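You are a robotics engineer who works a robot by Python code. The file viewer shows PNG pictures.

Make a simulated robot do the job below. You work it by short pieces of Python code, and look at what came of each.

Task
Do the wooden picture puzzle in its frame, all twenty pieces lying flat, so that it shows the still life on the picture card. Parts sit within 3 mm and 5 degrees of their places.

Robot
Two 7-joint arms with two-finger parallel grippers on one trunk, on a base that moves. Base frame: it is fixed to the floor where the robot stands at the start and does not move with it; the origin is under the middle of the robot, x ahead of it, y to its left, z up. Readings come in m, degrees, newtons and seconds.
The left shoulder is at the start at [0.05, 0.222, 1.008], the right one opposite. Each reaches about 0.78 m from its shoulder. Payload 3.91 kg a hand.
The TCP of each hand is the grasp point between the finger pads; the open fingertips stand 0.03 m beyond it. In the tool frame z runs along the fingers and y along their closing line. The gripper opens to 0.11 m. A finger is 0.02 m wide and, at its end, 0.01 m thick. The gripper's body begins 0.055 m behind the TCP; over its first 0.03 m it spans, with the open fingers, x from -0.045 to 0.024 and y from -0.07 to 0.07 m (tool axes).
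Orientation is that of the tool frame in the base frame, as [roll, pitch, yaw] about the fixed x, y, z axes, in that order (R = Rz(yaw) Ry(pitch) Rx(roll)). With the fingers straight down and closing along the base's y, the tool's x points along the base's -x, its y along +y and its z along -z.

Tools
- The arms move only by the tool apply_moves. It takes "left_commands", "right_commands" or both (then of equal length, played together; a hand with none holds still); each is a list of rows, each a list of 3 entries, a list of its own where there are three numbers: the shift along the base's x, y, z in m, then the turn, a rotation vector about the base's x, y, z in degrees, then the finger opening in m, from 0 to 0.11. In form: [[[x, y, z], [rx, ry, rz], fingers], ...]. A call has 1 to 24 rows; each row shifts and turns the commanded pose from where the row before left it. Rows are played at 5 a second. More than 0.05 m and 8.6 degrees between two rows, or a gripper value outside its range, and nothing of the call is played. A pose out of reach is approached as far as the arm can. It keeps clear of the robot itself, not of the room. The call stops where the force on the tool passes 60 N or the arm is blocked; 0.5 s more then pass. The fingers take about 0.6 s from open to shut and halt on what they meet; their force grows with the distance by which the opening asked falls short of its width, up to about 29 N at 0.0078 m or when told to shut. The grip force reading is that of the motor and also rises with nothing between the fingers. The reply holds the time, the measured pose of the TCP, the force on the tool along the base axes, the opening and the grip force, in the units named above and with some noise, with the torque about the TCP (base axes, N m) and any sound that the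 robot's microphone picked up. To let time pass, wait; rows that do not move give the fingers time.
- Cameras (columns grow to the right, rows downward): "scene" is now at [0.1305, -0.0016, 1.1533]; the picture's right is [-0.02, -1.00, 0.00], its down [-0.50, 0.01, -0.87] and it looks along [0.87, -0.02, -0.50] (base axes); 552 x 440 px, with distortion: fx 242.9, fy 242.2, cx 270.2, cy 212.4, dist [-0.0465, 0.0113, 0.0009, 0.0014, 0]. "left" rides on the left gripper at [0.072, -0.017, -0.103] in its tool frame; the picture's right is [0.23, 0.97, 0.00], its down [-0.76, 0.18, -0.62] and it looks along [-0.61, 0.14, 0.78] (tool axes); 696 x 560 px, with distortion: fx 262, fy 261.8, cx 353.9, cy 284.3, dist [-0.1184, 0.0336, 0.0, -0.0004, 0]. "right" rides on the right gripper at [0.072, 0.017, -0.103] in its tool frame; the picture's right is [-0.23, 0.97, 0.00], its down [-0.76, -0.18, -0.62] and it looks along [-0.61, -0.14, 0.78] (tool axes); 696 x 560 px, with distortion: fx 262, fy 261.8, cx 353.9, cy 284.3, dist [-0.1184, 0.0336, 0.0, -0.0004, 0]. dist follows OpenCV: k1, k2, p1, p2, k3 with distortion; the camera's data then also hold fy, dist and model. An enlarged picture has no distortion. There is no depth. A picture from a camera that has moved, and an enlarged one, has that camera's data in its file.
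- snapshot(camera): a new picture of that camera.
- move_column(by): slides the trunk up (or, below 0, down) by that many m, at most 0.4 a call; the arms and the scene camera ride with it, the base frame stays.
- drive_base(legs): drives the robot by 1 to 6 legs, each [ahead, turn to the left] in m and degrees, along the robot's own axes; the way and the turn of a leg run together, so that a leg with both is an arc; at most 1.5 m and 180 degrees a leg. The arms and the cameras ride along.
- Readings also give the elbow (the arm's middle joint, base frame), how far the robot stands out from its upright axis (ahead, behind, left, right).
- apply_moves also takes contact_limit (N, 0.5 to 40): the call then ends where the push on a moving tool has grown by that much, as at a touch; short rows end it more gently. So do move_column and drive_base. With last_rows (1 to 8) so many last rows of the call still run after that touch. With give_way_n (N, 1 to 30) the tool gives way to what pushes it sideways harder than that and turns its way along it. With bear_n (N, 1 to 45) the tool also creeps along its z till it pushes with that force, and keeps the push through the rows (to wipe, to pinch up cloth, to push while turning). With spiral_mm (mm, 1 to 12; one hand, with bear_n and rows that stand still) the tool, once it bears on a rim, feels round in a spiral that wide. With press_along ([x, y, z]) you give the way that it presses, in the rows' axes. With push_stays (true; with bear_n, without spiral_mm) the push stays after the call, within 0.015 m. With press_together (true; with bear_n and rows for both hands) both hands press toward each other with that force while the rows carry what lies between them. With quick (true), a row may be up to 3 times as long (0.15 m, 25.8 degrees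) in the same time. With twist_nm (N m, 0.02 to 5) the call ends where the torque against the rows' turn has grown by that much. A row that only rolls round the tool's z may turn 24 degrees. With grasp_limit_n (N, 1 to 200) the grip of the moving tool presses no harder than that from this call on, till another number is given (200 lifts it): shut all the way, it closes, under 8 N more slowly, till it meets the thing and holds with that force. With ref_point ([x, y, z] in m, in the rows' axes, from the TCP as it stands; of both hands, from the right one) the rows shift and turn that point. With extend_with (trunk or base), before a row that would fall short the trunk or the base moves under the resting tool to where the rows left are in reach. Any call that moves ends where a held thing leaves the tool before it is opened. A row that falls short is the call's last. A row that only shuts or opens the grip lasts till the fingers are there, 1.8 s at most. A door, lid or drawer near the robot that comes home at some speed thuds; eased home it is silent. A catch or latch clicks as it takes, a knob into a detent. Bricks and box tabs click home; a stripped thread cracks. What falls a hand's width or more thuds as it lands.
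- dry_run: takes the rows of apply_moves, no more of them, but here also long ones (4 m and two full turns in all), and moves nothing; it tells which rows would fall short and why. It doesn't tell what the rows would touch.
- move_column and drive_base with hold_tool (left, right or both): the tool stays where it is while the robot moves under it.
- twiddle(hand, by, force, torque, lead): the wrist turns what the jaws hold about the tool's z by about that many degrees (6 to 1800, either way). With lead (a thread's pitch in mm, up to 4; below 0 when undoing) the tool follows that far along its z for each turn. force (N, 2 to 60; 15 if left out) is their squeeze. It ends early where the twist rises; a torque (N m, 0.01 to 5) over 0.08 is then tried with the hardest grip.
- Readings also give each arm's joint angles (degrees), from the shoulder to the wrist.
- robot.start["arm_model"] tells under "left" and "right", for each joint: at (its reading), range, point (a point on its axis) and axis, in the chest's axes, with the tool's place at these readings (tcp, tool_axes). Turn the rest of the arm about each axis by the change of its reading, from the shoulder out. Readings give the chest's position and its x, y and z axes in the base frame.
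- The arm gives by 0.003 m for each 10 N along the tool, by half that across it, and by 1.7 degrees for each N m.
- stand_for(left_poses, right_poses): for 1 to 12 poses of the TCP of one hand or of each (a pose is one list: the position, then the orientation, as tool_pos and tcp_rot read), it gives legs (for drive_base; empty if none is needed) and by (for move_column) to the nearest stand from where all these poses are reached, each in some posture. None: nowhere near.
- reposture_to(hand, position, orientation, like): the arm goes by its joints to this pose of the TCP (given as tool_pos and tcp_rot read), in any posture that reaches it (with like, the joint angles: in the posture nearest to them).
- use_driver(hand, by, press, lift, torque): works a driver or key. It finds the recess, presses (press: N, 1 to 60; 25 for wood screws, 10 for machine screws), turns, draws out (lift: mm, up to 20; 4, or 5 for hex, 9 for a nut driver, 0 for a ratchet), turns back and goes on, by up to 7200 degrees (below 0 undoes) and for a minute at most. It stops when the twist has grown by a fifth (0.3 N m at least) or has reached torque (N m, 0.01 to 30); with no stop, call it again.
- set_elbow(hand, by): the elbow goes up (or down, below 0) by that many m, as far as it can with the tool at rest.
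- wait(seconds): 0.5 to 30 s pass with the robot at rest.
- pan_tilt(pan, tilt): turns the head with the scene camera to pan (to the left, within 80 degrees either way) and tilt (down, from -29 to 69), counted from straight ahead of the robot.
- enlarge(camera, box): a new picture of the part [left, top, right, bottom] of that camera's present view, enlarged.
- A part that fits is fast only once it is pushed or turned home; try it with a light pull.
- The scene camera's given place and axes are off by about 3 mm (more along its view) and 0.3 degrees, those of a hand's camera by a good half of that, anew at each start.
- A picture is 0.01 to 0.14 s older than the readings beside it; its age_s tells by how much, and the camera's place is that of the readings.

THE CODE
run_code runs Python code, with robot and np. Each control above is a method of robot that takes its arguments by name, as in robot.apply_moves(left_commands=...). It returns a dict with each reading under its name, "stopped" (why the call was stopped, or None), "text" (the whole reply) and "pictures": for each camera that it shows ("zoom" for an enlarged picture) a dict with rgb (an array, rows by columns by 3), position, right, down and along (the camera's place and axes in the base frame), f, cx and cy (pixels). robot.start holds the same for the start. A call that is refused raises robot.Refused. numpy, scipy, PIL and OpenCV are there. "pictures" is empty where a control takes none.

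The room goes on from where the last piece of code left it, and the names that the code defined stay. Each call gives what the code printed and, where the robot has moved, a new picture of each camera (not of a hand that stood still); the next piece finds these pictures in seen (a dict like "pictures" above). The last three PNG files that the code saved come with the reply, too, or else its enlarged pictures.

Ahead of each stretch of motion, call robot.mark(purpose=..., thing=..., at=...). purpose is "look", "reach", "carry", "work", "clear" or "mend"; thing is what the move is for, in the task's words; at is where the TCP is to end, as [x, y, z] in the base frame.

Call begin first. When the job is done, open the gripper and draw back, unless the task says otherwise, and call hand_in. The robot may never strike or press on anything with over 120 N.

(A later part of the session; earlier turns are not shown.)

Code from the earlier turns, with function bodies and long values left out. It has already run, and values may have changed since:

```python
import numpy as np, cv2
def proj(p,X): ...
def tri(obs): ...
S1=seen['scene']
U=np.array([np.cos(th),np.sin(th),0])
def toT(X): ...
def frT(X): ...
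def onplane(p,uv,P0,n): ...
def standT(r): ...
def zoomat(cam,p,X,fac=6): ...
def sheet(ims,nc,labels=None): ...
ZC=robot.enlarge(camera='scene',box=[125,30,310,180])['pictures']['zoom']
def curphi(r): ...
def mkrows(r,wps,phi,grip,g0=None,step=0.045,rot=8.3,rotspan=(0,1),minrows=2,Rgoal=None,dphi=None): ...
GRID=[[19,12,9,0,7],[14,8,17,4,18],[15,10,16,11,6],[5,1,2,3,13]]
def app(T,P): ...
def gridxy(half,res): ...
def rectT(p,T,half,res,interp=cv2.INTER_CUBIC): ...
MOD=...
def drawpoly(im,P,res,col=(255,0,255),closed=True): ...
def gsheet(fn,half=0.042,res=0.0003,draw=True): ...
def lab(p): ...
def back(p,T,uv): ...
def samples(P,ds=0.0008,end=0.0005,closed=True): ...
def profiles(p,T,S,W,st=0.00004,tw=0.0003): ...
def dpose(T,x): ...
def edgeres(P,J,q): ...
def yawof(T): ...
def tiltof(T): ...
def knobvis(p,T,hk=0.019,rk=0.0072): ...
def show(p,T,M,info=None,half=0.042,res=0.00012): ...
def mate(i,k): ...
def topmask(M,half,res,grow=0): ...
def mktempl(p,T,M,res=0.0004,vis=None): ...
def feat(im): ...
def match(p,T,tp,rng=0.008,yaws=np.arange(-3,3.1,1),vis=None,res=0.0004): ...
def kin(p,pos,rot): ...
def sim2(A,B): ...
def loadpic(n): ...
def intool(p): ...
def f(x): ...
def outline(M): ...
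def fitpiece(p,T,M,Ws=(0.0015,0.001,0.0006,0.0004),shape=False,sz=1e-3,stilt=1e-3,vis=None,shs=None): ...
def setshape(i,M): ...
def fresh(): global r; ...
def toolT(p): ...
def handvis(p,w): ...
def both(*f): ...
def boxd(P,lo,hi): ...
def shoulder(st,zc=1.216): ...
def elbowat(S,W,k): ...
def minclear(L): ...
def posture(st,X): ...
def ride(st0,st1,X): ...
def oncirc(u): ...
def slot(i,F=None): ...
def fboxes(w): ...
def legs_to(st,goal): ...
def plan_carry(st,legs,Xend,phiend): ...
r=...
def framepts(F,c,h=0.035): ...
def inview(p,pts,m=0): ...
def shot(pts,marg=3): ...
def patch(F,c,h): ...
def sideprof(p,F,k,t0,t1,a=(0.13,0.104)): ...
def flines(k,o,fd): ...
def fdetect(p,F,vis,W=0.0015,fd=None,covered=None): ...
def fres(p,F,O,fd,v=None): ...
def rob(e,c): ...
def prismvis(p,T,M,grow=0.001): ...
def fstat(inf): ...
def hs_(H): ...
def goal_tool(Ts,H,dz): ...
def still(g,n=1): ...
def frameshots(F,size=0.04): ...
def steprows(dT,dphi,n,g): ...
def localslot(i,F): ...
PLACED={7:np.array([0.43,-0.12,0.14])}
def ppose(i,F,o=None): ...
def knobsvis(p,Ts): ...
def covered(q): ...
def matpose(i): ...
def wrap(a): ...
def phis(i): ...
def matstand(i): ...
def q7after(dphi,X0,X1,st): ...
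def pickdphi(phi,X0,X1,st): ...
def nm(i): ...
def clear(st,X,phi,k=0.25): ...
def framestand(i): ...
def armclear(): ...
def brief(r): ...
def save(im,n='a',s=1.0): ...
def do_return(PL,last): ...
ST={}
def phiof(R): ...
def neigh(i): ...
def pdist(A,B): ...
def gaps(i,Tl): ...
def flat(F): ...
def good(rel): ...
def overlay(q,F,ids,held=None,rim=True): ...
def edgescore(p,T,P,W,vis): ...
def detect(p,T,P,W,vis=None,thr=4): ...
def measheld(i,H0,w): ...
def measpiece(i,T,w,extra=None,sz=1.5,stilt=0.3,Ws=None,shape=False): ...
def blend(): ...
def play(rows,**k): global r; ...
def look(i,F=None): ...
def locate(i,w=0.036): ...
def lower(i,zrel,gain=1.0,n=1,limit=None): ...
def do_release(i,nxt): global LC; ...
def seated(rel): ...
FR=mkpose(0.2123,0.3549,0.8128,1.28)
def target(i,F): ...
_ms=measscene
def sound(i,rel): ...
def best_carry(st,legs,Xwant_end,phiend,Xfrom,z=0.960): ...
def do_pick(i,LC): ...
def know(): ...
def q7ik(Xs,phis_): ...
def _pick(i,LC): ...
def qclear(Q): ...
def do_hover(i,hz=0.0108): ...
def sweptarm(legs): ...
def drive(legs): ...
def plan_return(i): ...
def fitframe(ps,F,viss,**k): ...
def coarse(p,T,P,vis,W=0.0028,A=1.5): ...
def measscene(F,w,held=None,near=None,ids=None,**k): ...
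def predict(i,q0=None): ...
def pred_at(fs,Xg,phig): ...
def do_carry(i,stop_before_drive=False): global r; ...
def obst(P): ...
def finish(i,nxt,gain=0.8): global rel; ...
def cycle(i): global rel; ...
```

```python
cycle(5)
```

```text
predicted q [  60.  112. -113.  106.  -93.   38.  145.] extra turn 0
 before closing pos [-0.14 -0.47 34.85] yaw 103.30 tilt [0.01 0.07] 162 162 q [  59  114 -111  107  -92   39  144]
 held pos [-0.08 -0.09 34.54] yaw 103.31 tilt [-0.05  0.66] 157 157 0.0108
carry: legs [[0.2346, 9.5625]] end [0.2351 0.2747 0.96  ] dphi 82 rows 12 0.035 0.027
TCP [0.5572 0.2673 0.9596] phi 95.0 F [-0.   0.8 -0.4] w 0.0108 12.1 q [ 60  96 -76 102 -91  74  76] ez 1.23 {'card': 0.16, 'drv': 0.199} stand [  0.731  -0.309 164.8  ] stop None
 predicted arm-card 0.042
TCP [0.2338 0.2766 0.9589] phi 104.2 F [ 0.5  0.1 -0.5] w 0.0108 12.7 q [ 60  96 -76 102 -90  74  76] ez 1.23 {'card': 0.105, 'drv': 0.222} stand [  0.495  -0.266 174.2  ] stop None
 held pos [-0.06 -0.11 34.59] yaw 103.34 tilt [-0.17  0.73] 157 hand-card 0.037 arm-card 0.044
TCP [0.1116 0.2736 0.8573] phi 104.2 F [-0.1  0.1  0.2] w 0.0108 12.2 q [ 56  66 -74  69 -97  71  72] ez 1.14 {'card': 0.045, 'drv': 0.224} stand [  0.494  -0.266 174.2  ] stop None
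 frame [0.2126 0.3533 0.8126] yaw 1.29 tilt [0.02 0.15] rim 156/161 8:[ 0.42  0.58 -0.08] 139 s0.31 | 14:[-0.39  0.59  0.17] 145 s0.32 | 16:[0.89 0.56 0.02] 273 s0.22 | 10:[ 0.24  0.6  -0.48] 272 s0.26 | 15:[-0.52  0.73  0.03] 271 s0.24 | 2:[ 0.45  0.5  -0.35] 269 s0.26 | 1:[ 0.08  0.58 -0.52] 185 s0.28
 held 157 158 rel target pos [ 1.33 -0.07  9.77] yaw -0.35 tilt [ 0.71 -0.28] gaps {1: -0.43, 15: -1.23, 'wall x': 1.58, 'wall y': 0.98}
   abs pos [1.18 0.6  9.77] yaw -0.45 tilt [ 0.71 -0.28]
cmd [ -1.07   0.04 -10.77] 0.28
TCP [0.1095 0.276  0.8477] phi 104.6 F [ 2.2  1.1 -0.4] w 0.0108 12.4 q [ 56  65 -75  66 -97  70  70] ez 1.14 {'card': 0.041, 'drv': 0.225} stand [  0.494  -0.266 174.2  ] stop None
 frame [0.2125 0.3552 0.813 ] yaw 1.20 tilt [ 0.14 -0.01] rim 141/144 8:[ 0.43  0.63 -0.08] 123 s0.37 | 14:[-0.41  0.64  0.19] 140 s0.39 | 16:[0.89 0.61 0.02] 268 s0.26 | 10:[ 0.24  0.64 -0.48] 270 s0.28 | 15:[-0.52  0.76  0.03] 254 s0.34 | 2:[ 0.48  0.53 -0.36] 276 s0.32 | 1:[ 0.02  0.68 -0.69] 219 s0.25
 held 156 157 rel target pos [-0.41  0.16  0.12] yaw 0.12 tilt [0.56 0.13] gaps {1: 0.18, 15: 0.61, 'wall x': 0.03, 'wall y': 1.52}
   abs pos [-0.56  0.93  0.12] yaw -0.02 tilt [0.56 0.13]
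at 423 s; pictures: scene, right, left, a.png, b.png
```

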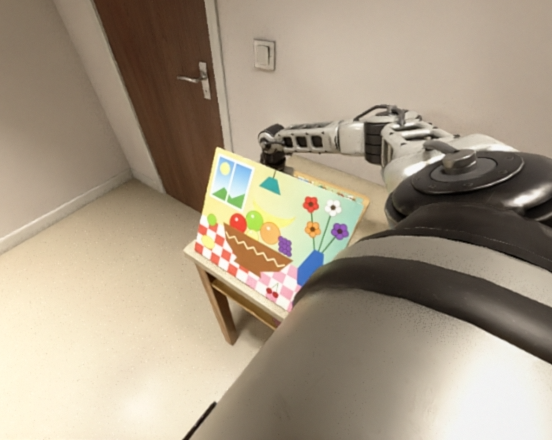

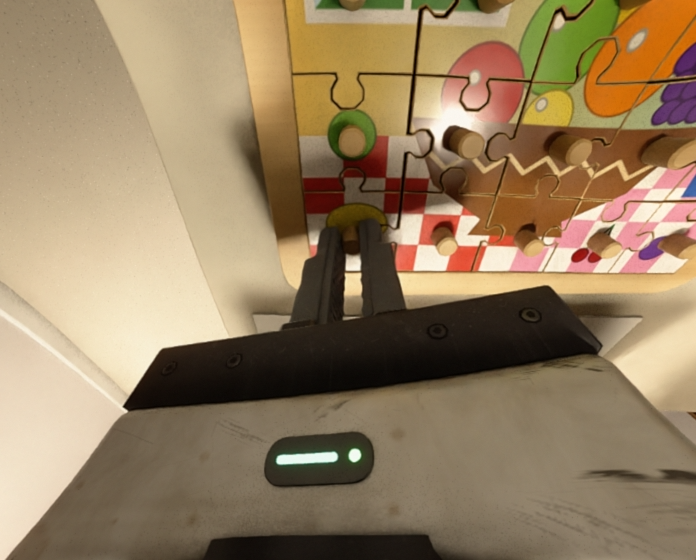

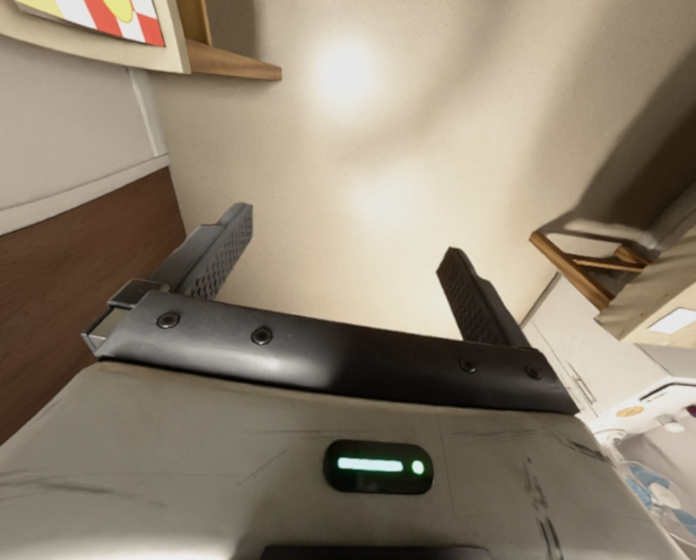

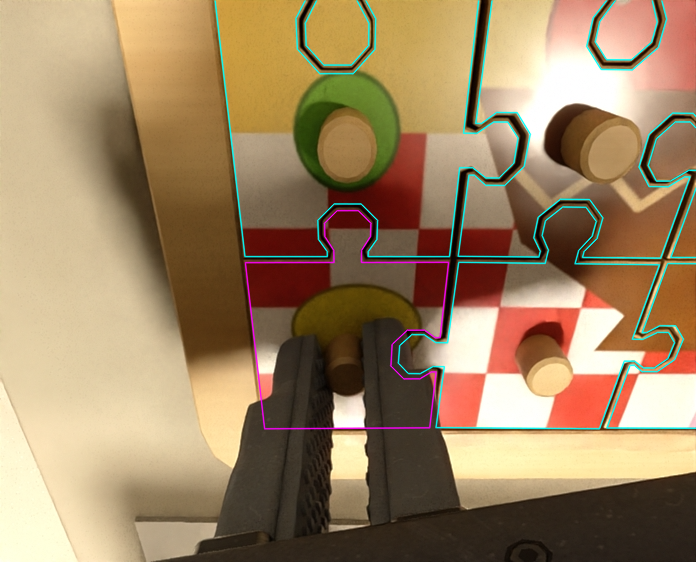

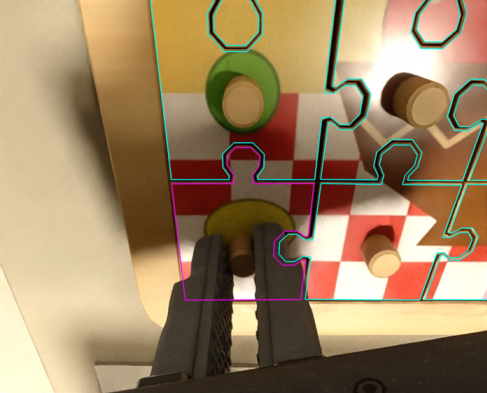

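```python
D=np.linalg.inv(flat(slot(5,ST['F'])))@ST['Th'];PLACED[5]=np.array([D[0,3]*1000,D[1,3]*1000,yawof(D)])
X0=toT(r['right_tool_pos']);Xe=np.array([0.215,0.365,1.04])
rows,X,Rs=mkrows(r,[X0+[0,0,0.12],Xe],curphi(r),0.034)
for row,x in zip(rows,X[:-1]): row[2]=0.034 if x[2]<X0[2]+0.04 else 0.11
Q=q7ik(X,[curphi(r)]*len(X));qc=qclear(Q);mc=minclear([clear(standT(r),x,curphi(r),0.5) for x in X]);print(len(rows),np.round(Q[-1]),qc,mc,[a[2] for a in rows])
assert qc['card']>0.03 and min(mc.values())>0.025 and abs(Q[:,5]).max()<112
robot.mark(purpose='clear',thing=nm(5),at=list(frT(Xe)))
play([[[0,0,0],[0,0,0],0.034]]+rows+still(0.11,1));brief(r)
F,offs,ps=_ms(FR,0.11,ids=list(PLACED),verbose=False,sp=1.0);print(F[:3,3],yawof(F),tiltof(F),len(offs))
for row in GRID:
    s=''
    for i in row:
        if i not in offs: s+='%d: not measured | '%i;continue
        T,M,inf=fitpiece(ps[i][0],ppose(i,F,offs[i]),MOD[i],vis=ps[i][1],sz=5,stilt=5,Ws=(0.0005,0.0003));D=np.linalg.inv(slot(i,F))@T
        s+='%d: %s z%.1f t%.1f n%d | '%(i,np.round(offs[i],1),D[2,3]*1000,np.hypot(*tiltof(D)),inf['inl'])
    print(s)
q=shot(frT(app(F,gridxy((0.16,0.135),0.01).reshape(-1,2))));top=rectT(q,F,(0.16,0.135),0.0005)
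Hc=cv2.getPerspectiveTransform(np.float32([(168,26),(411,137),(324,431),(135,289)]),np.float32([(60,62),(580,62),(580,478),(60,478)]))
save(np.hstack([top,cv2.warpPerspective(ZC['rgb'],Hc,(640,540))]))
```

```text
8 [ 68.  91. -66.  79. -90.  92.  58.] {'card': 0.043, 'box': 0.215, 'drv': 0.217, 'wall': 0.18, 'shelf': 0.897} {'card': 0.038, 'box': 0.232, 'drv': 0.199, 'wall': 0.12, 'shelf': 0.911} [0.034, 0.034, 0.11, 0.11, 0.11, 0.11, 0.11, 0.11]
TCP [0.217  0.3629 1.0411] phi 104.6 F [ 0.3  0.4 -0.5] w 0.1096 0.0 q [ 67  91 -65  80 -90  92  58] ez 1.22 {'card': 0.117, 'drv': 0.217} stand [  0.494  -0.266 174.2  ] stop None
[0.213  0.3542 0.8135] 1.149873841646135 [0.0186 0.1066] 20
19: [-0.5 -0.2  0.2] z-0.2 t0.6 n262 | 12: [ 0.4 -0.1  0.1] z0.2 t0.8 n252 | 9: [ 0.8  0.  -0. ] z-0.2 t0.2 n271 | 0: [ 0.8 -0.4 -0.2] z0.5 t1.5 n253 | 7: [ 0.4 -0.2  0.2] z-0.1 t0.6 n265 | 
14: [-0.5  0.5  0.3] z2.0 t0.8 n276 | 8: [ 0.3  0.5 -0.1] z0.9 t1.7 n226 | 17: [ 0.6 -0.1  0.3] z1.0 t1.6 n248 | 4: [ 0.3  0.1 -0.6] z1.8 t0.8 n226 | 18: [ 0.6 -0.1 -0. ] z-0.2 t0.3 n262 | 
15: [-0.5  0.7  0.1] z-0.3 t0.6 n235 | 10: [ 0.2  0.5 -0.5] z2.0 t0.4 n264 | 16: [0.8 0.5 0.2] z1.1 t0.1 n235 | 11: [ 0.4 -0.1 -0.3] z2.1 t0.3 n262 | 6: [ 0.2  0.1 -0.4] z0.6 t0.4 n250 | 
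5: [-0.5  0.9 -0.1] z0.6 t0.4 n238 | 1: [ 0.1  0.6 -0.7] z1.8 t0.3 n231 | 2: [ 0.4  0.5 -0.1] z-0.1 t0.5 n204 | 3: [ 0.6  0.  -0.6] z0.3 t0.0 n266 | 13: [ 0.1 -0.3 -0.1] z0.4 t0.1 n266 |
at 425 s; pictures: scene, right, a.png
```

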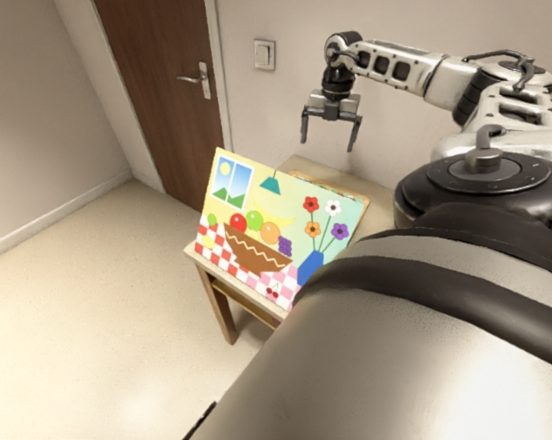

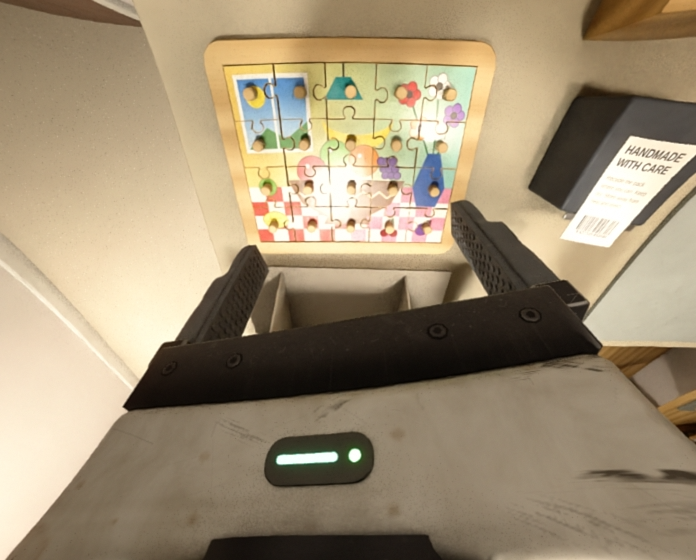

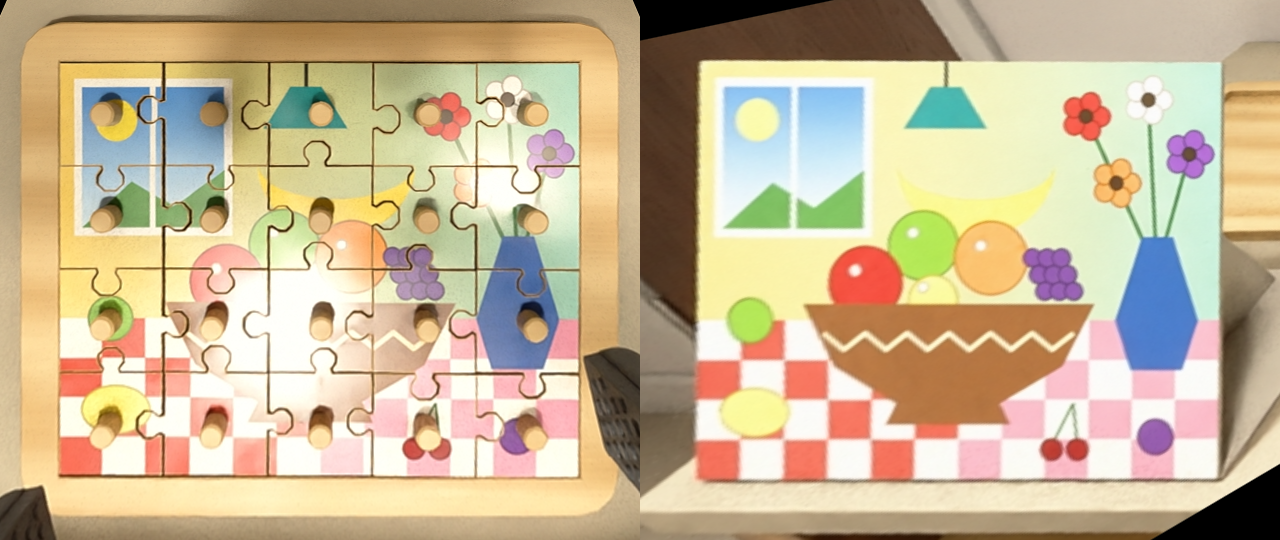

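```python
print('largest change from the close measurements (mm):',max(np.hypot(*(offs[i][:2]-PLACED[i][:2])) for i in offs),'largest offset',max(np.hypot(*offs[i][:2]) for i in offs),max(abs(offs[i][2]) for i in offs))
tiles=[shot(patch(F,c,(0.062,0.05)),0)['rgb'] for c in ((-0.065,0.05),(0.065,0.05),(-0.065,-0.052),(0.065,-0.052))]
save(sheet(tiles,2,['']*4),'a')
sn=robot.snapshot(camera='scene')['pictures']['scene']
print('card corners now',toT(onplane(sn,(218,148),frT([0.045,0,0]),U)),toT(onplane(sn,(358,201),frT([0.40,0,0]),U)))
```

```text
largest change from the close measurements (mm): 0.2160673341770269 largest offset 0.9969468142124767 0.6532739754298096
Traceback (most recent call last):
  File "code79", line 3, in <module>
    tiles=[shot(patch(F,c,(0.062,0.05)),0)['rgb'] for c in ((-0.065,0.05),(0.065,0.05),(-0.065,-0.052),(0.065,-0.052))]
                ~~~~~^^^^^^^^^^^^^^^^^^
  File "code31", line 10, in patch
    def patch(F,c,h): return frT(app(F,np.array(c)+gridxy(h,h/3).reshape(-1,2)*1.2))
                                                            ~^~
TypeError: unsupported operand type(s) for /: 'tuple' and 'int'
at 425 s; pictures: none, as the robot has not moved
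```

```python
tiles=[shot(patch(F,c,0.052),0)['rgb'] for c in ((-0.068,0.05),(0.068,0.05),(-0.068,-0.052),(0.068,-0.052))]
save(sheet(tiles,2,['']*4),'a')
sn=robot.snapshot(camera='scene')['pictures']['scene']
print('card top corner now',toT(onplane(sn,(218,148),frT([0.045,0,0]),U)),'at start [0.045 0.158 1.052]')
```

```text
card top corner now [[0.045  0.1388 1.061 ]] at start [0.045 0.158 1.052]
at 425 s; pictures: a.png
```

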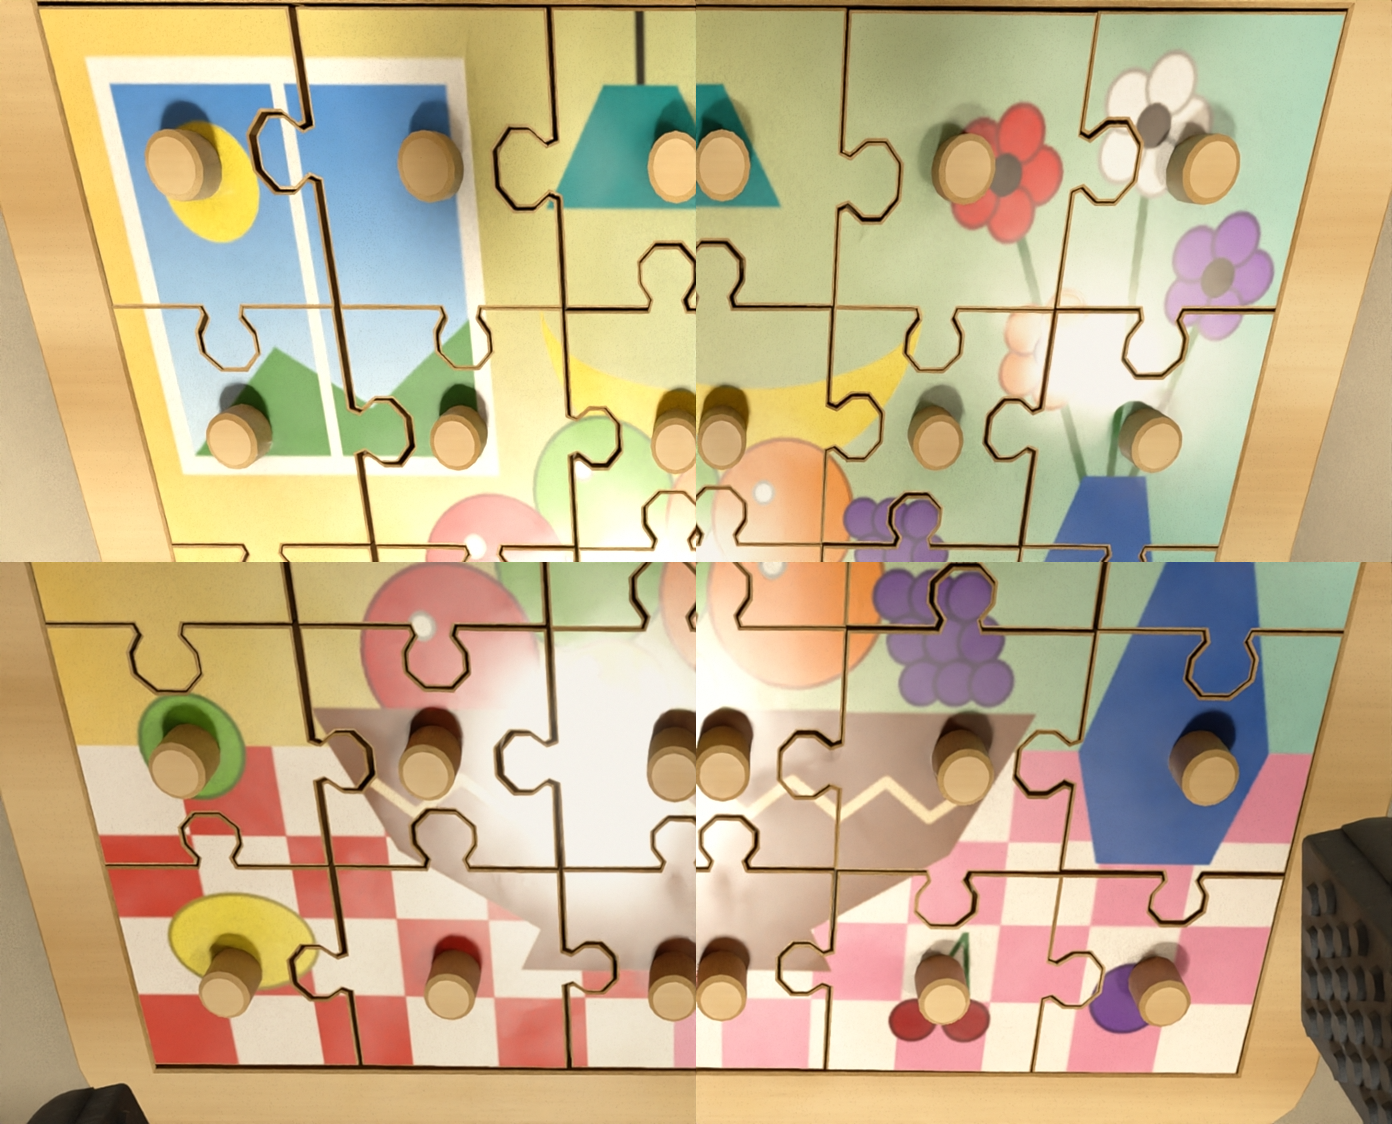

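```python
X,e=tri([(S1,(117,130)),(ZC,(168,26))]);print('early',toT(X),e,'expected now',proj(sn,X))
z=zoomat('scene',sn,X,6);im=z['rgb'].copy();cv2.drawMarker(im,tuple(int(round(a)) for a in proj(z,X)[0]),(255,0,0),cv2.MARKER_CROSS,20,1);print('mm per px',np.linalg.norm(X-z['position'])/z['f']*1000);save(im)
```

```text
early [0.0264 0.1543 1.0531] [array([2.9, 1.8]), array([ 1.6, -3.7])] expected now [[217.2036 145.8554]]
mm per px 0.4197062436013421
at 425 s; pictures: a.png
```

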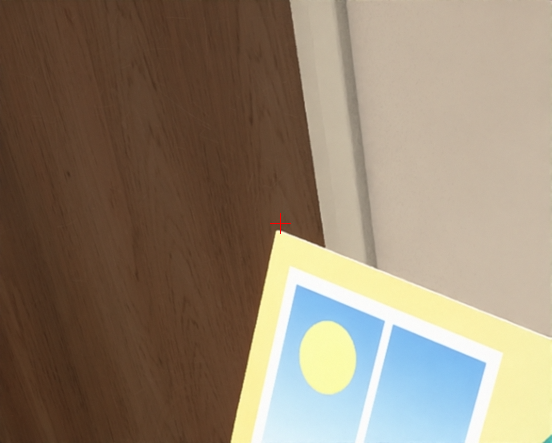

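Request:
hand_in()

```text
Handed in.
```

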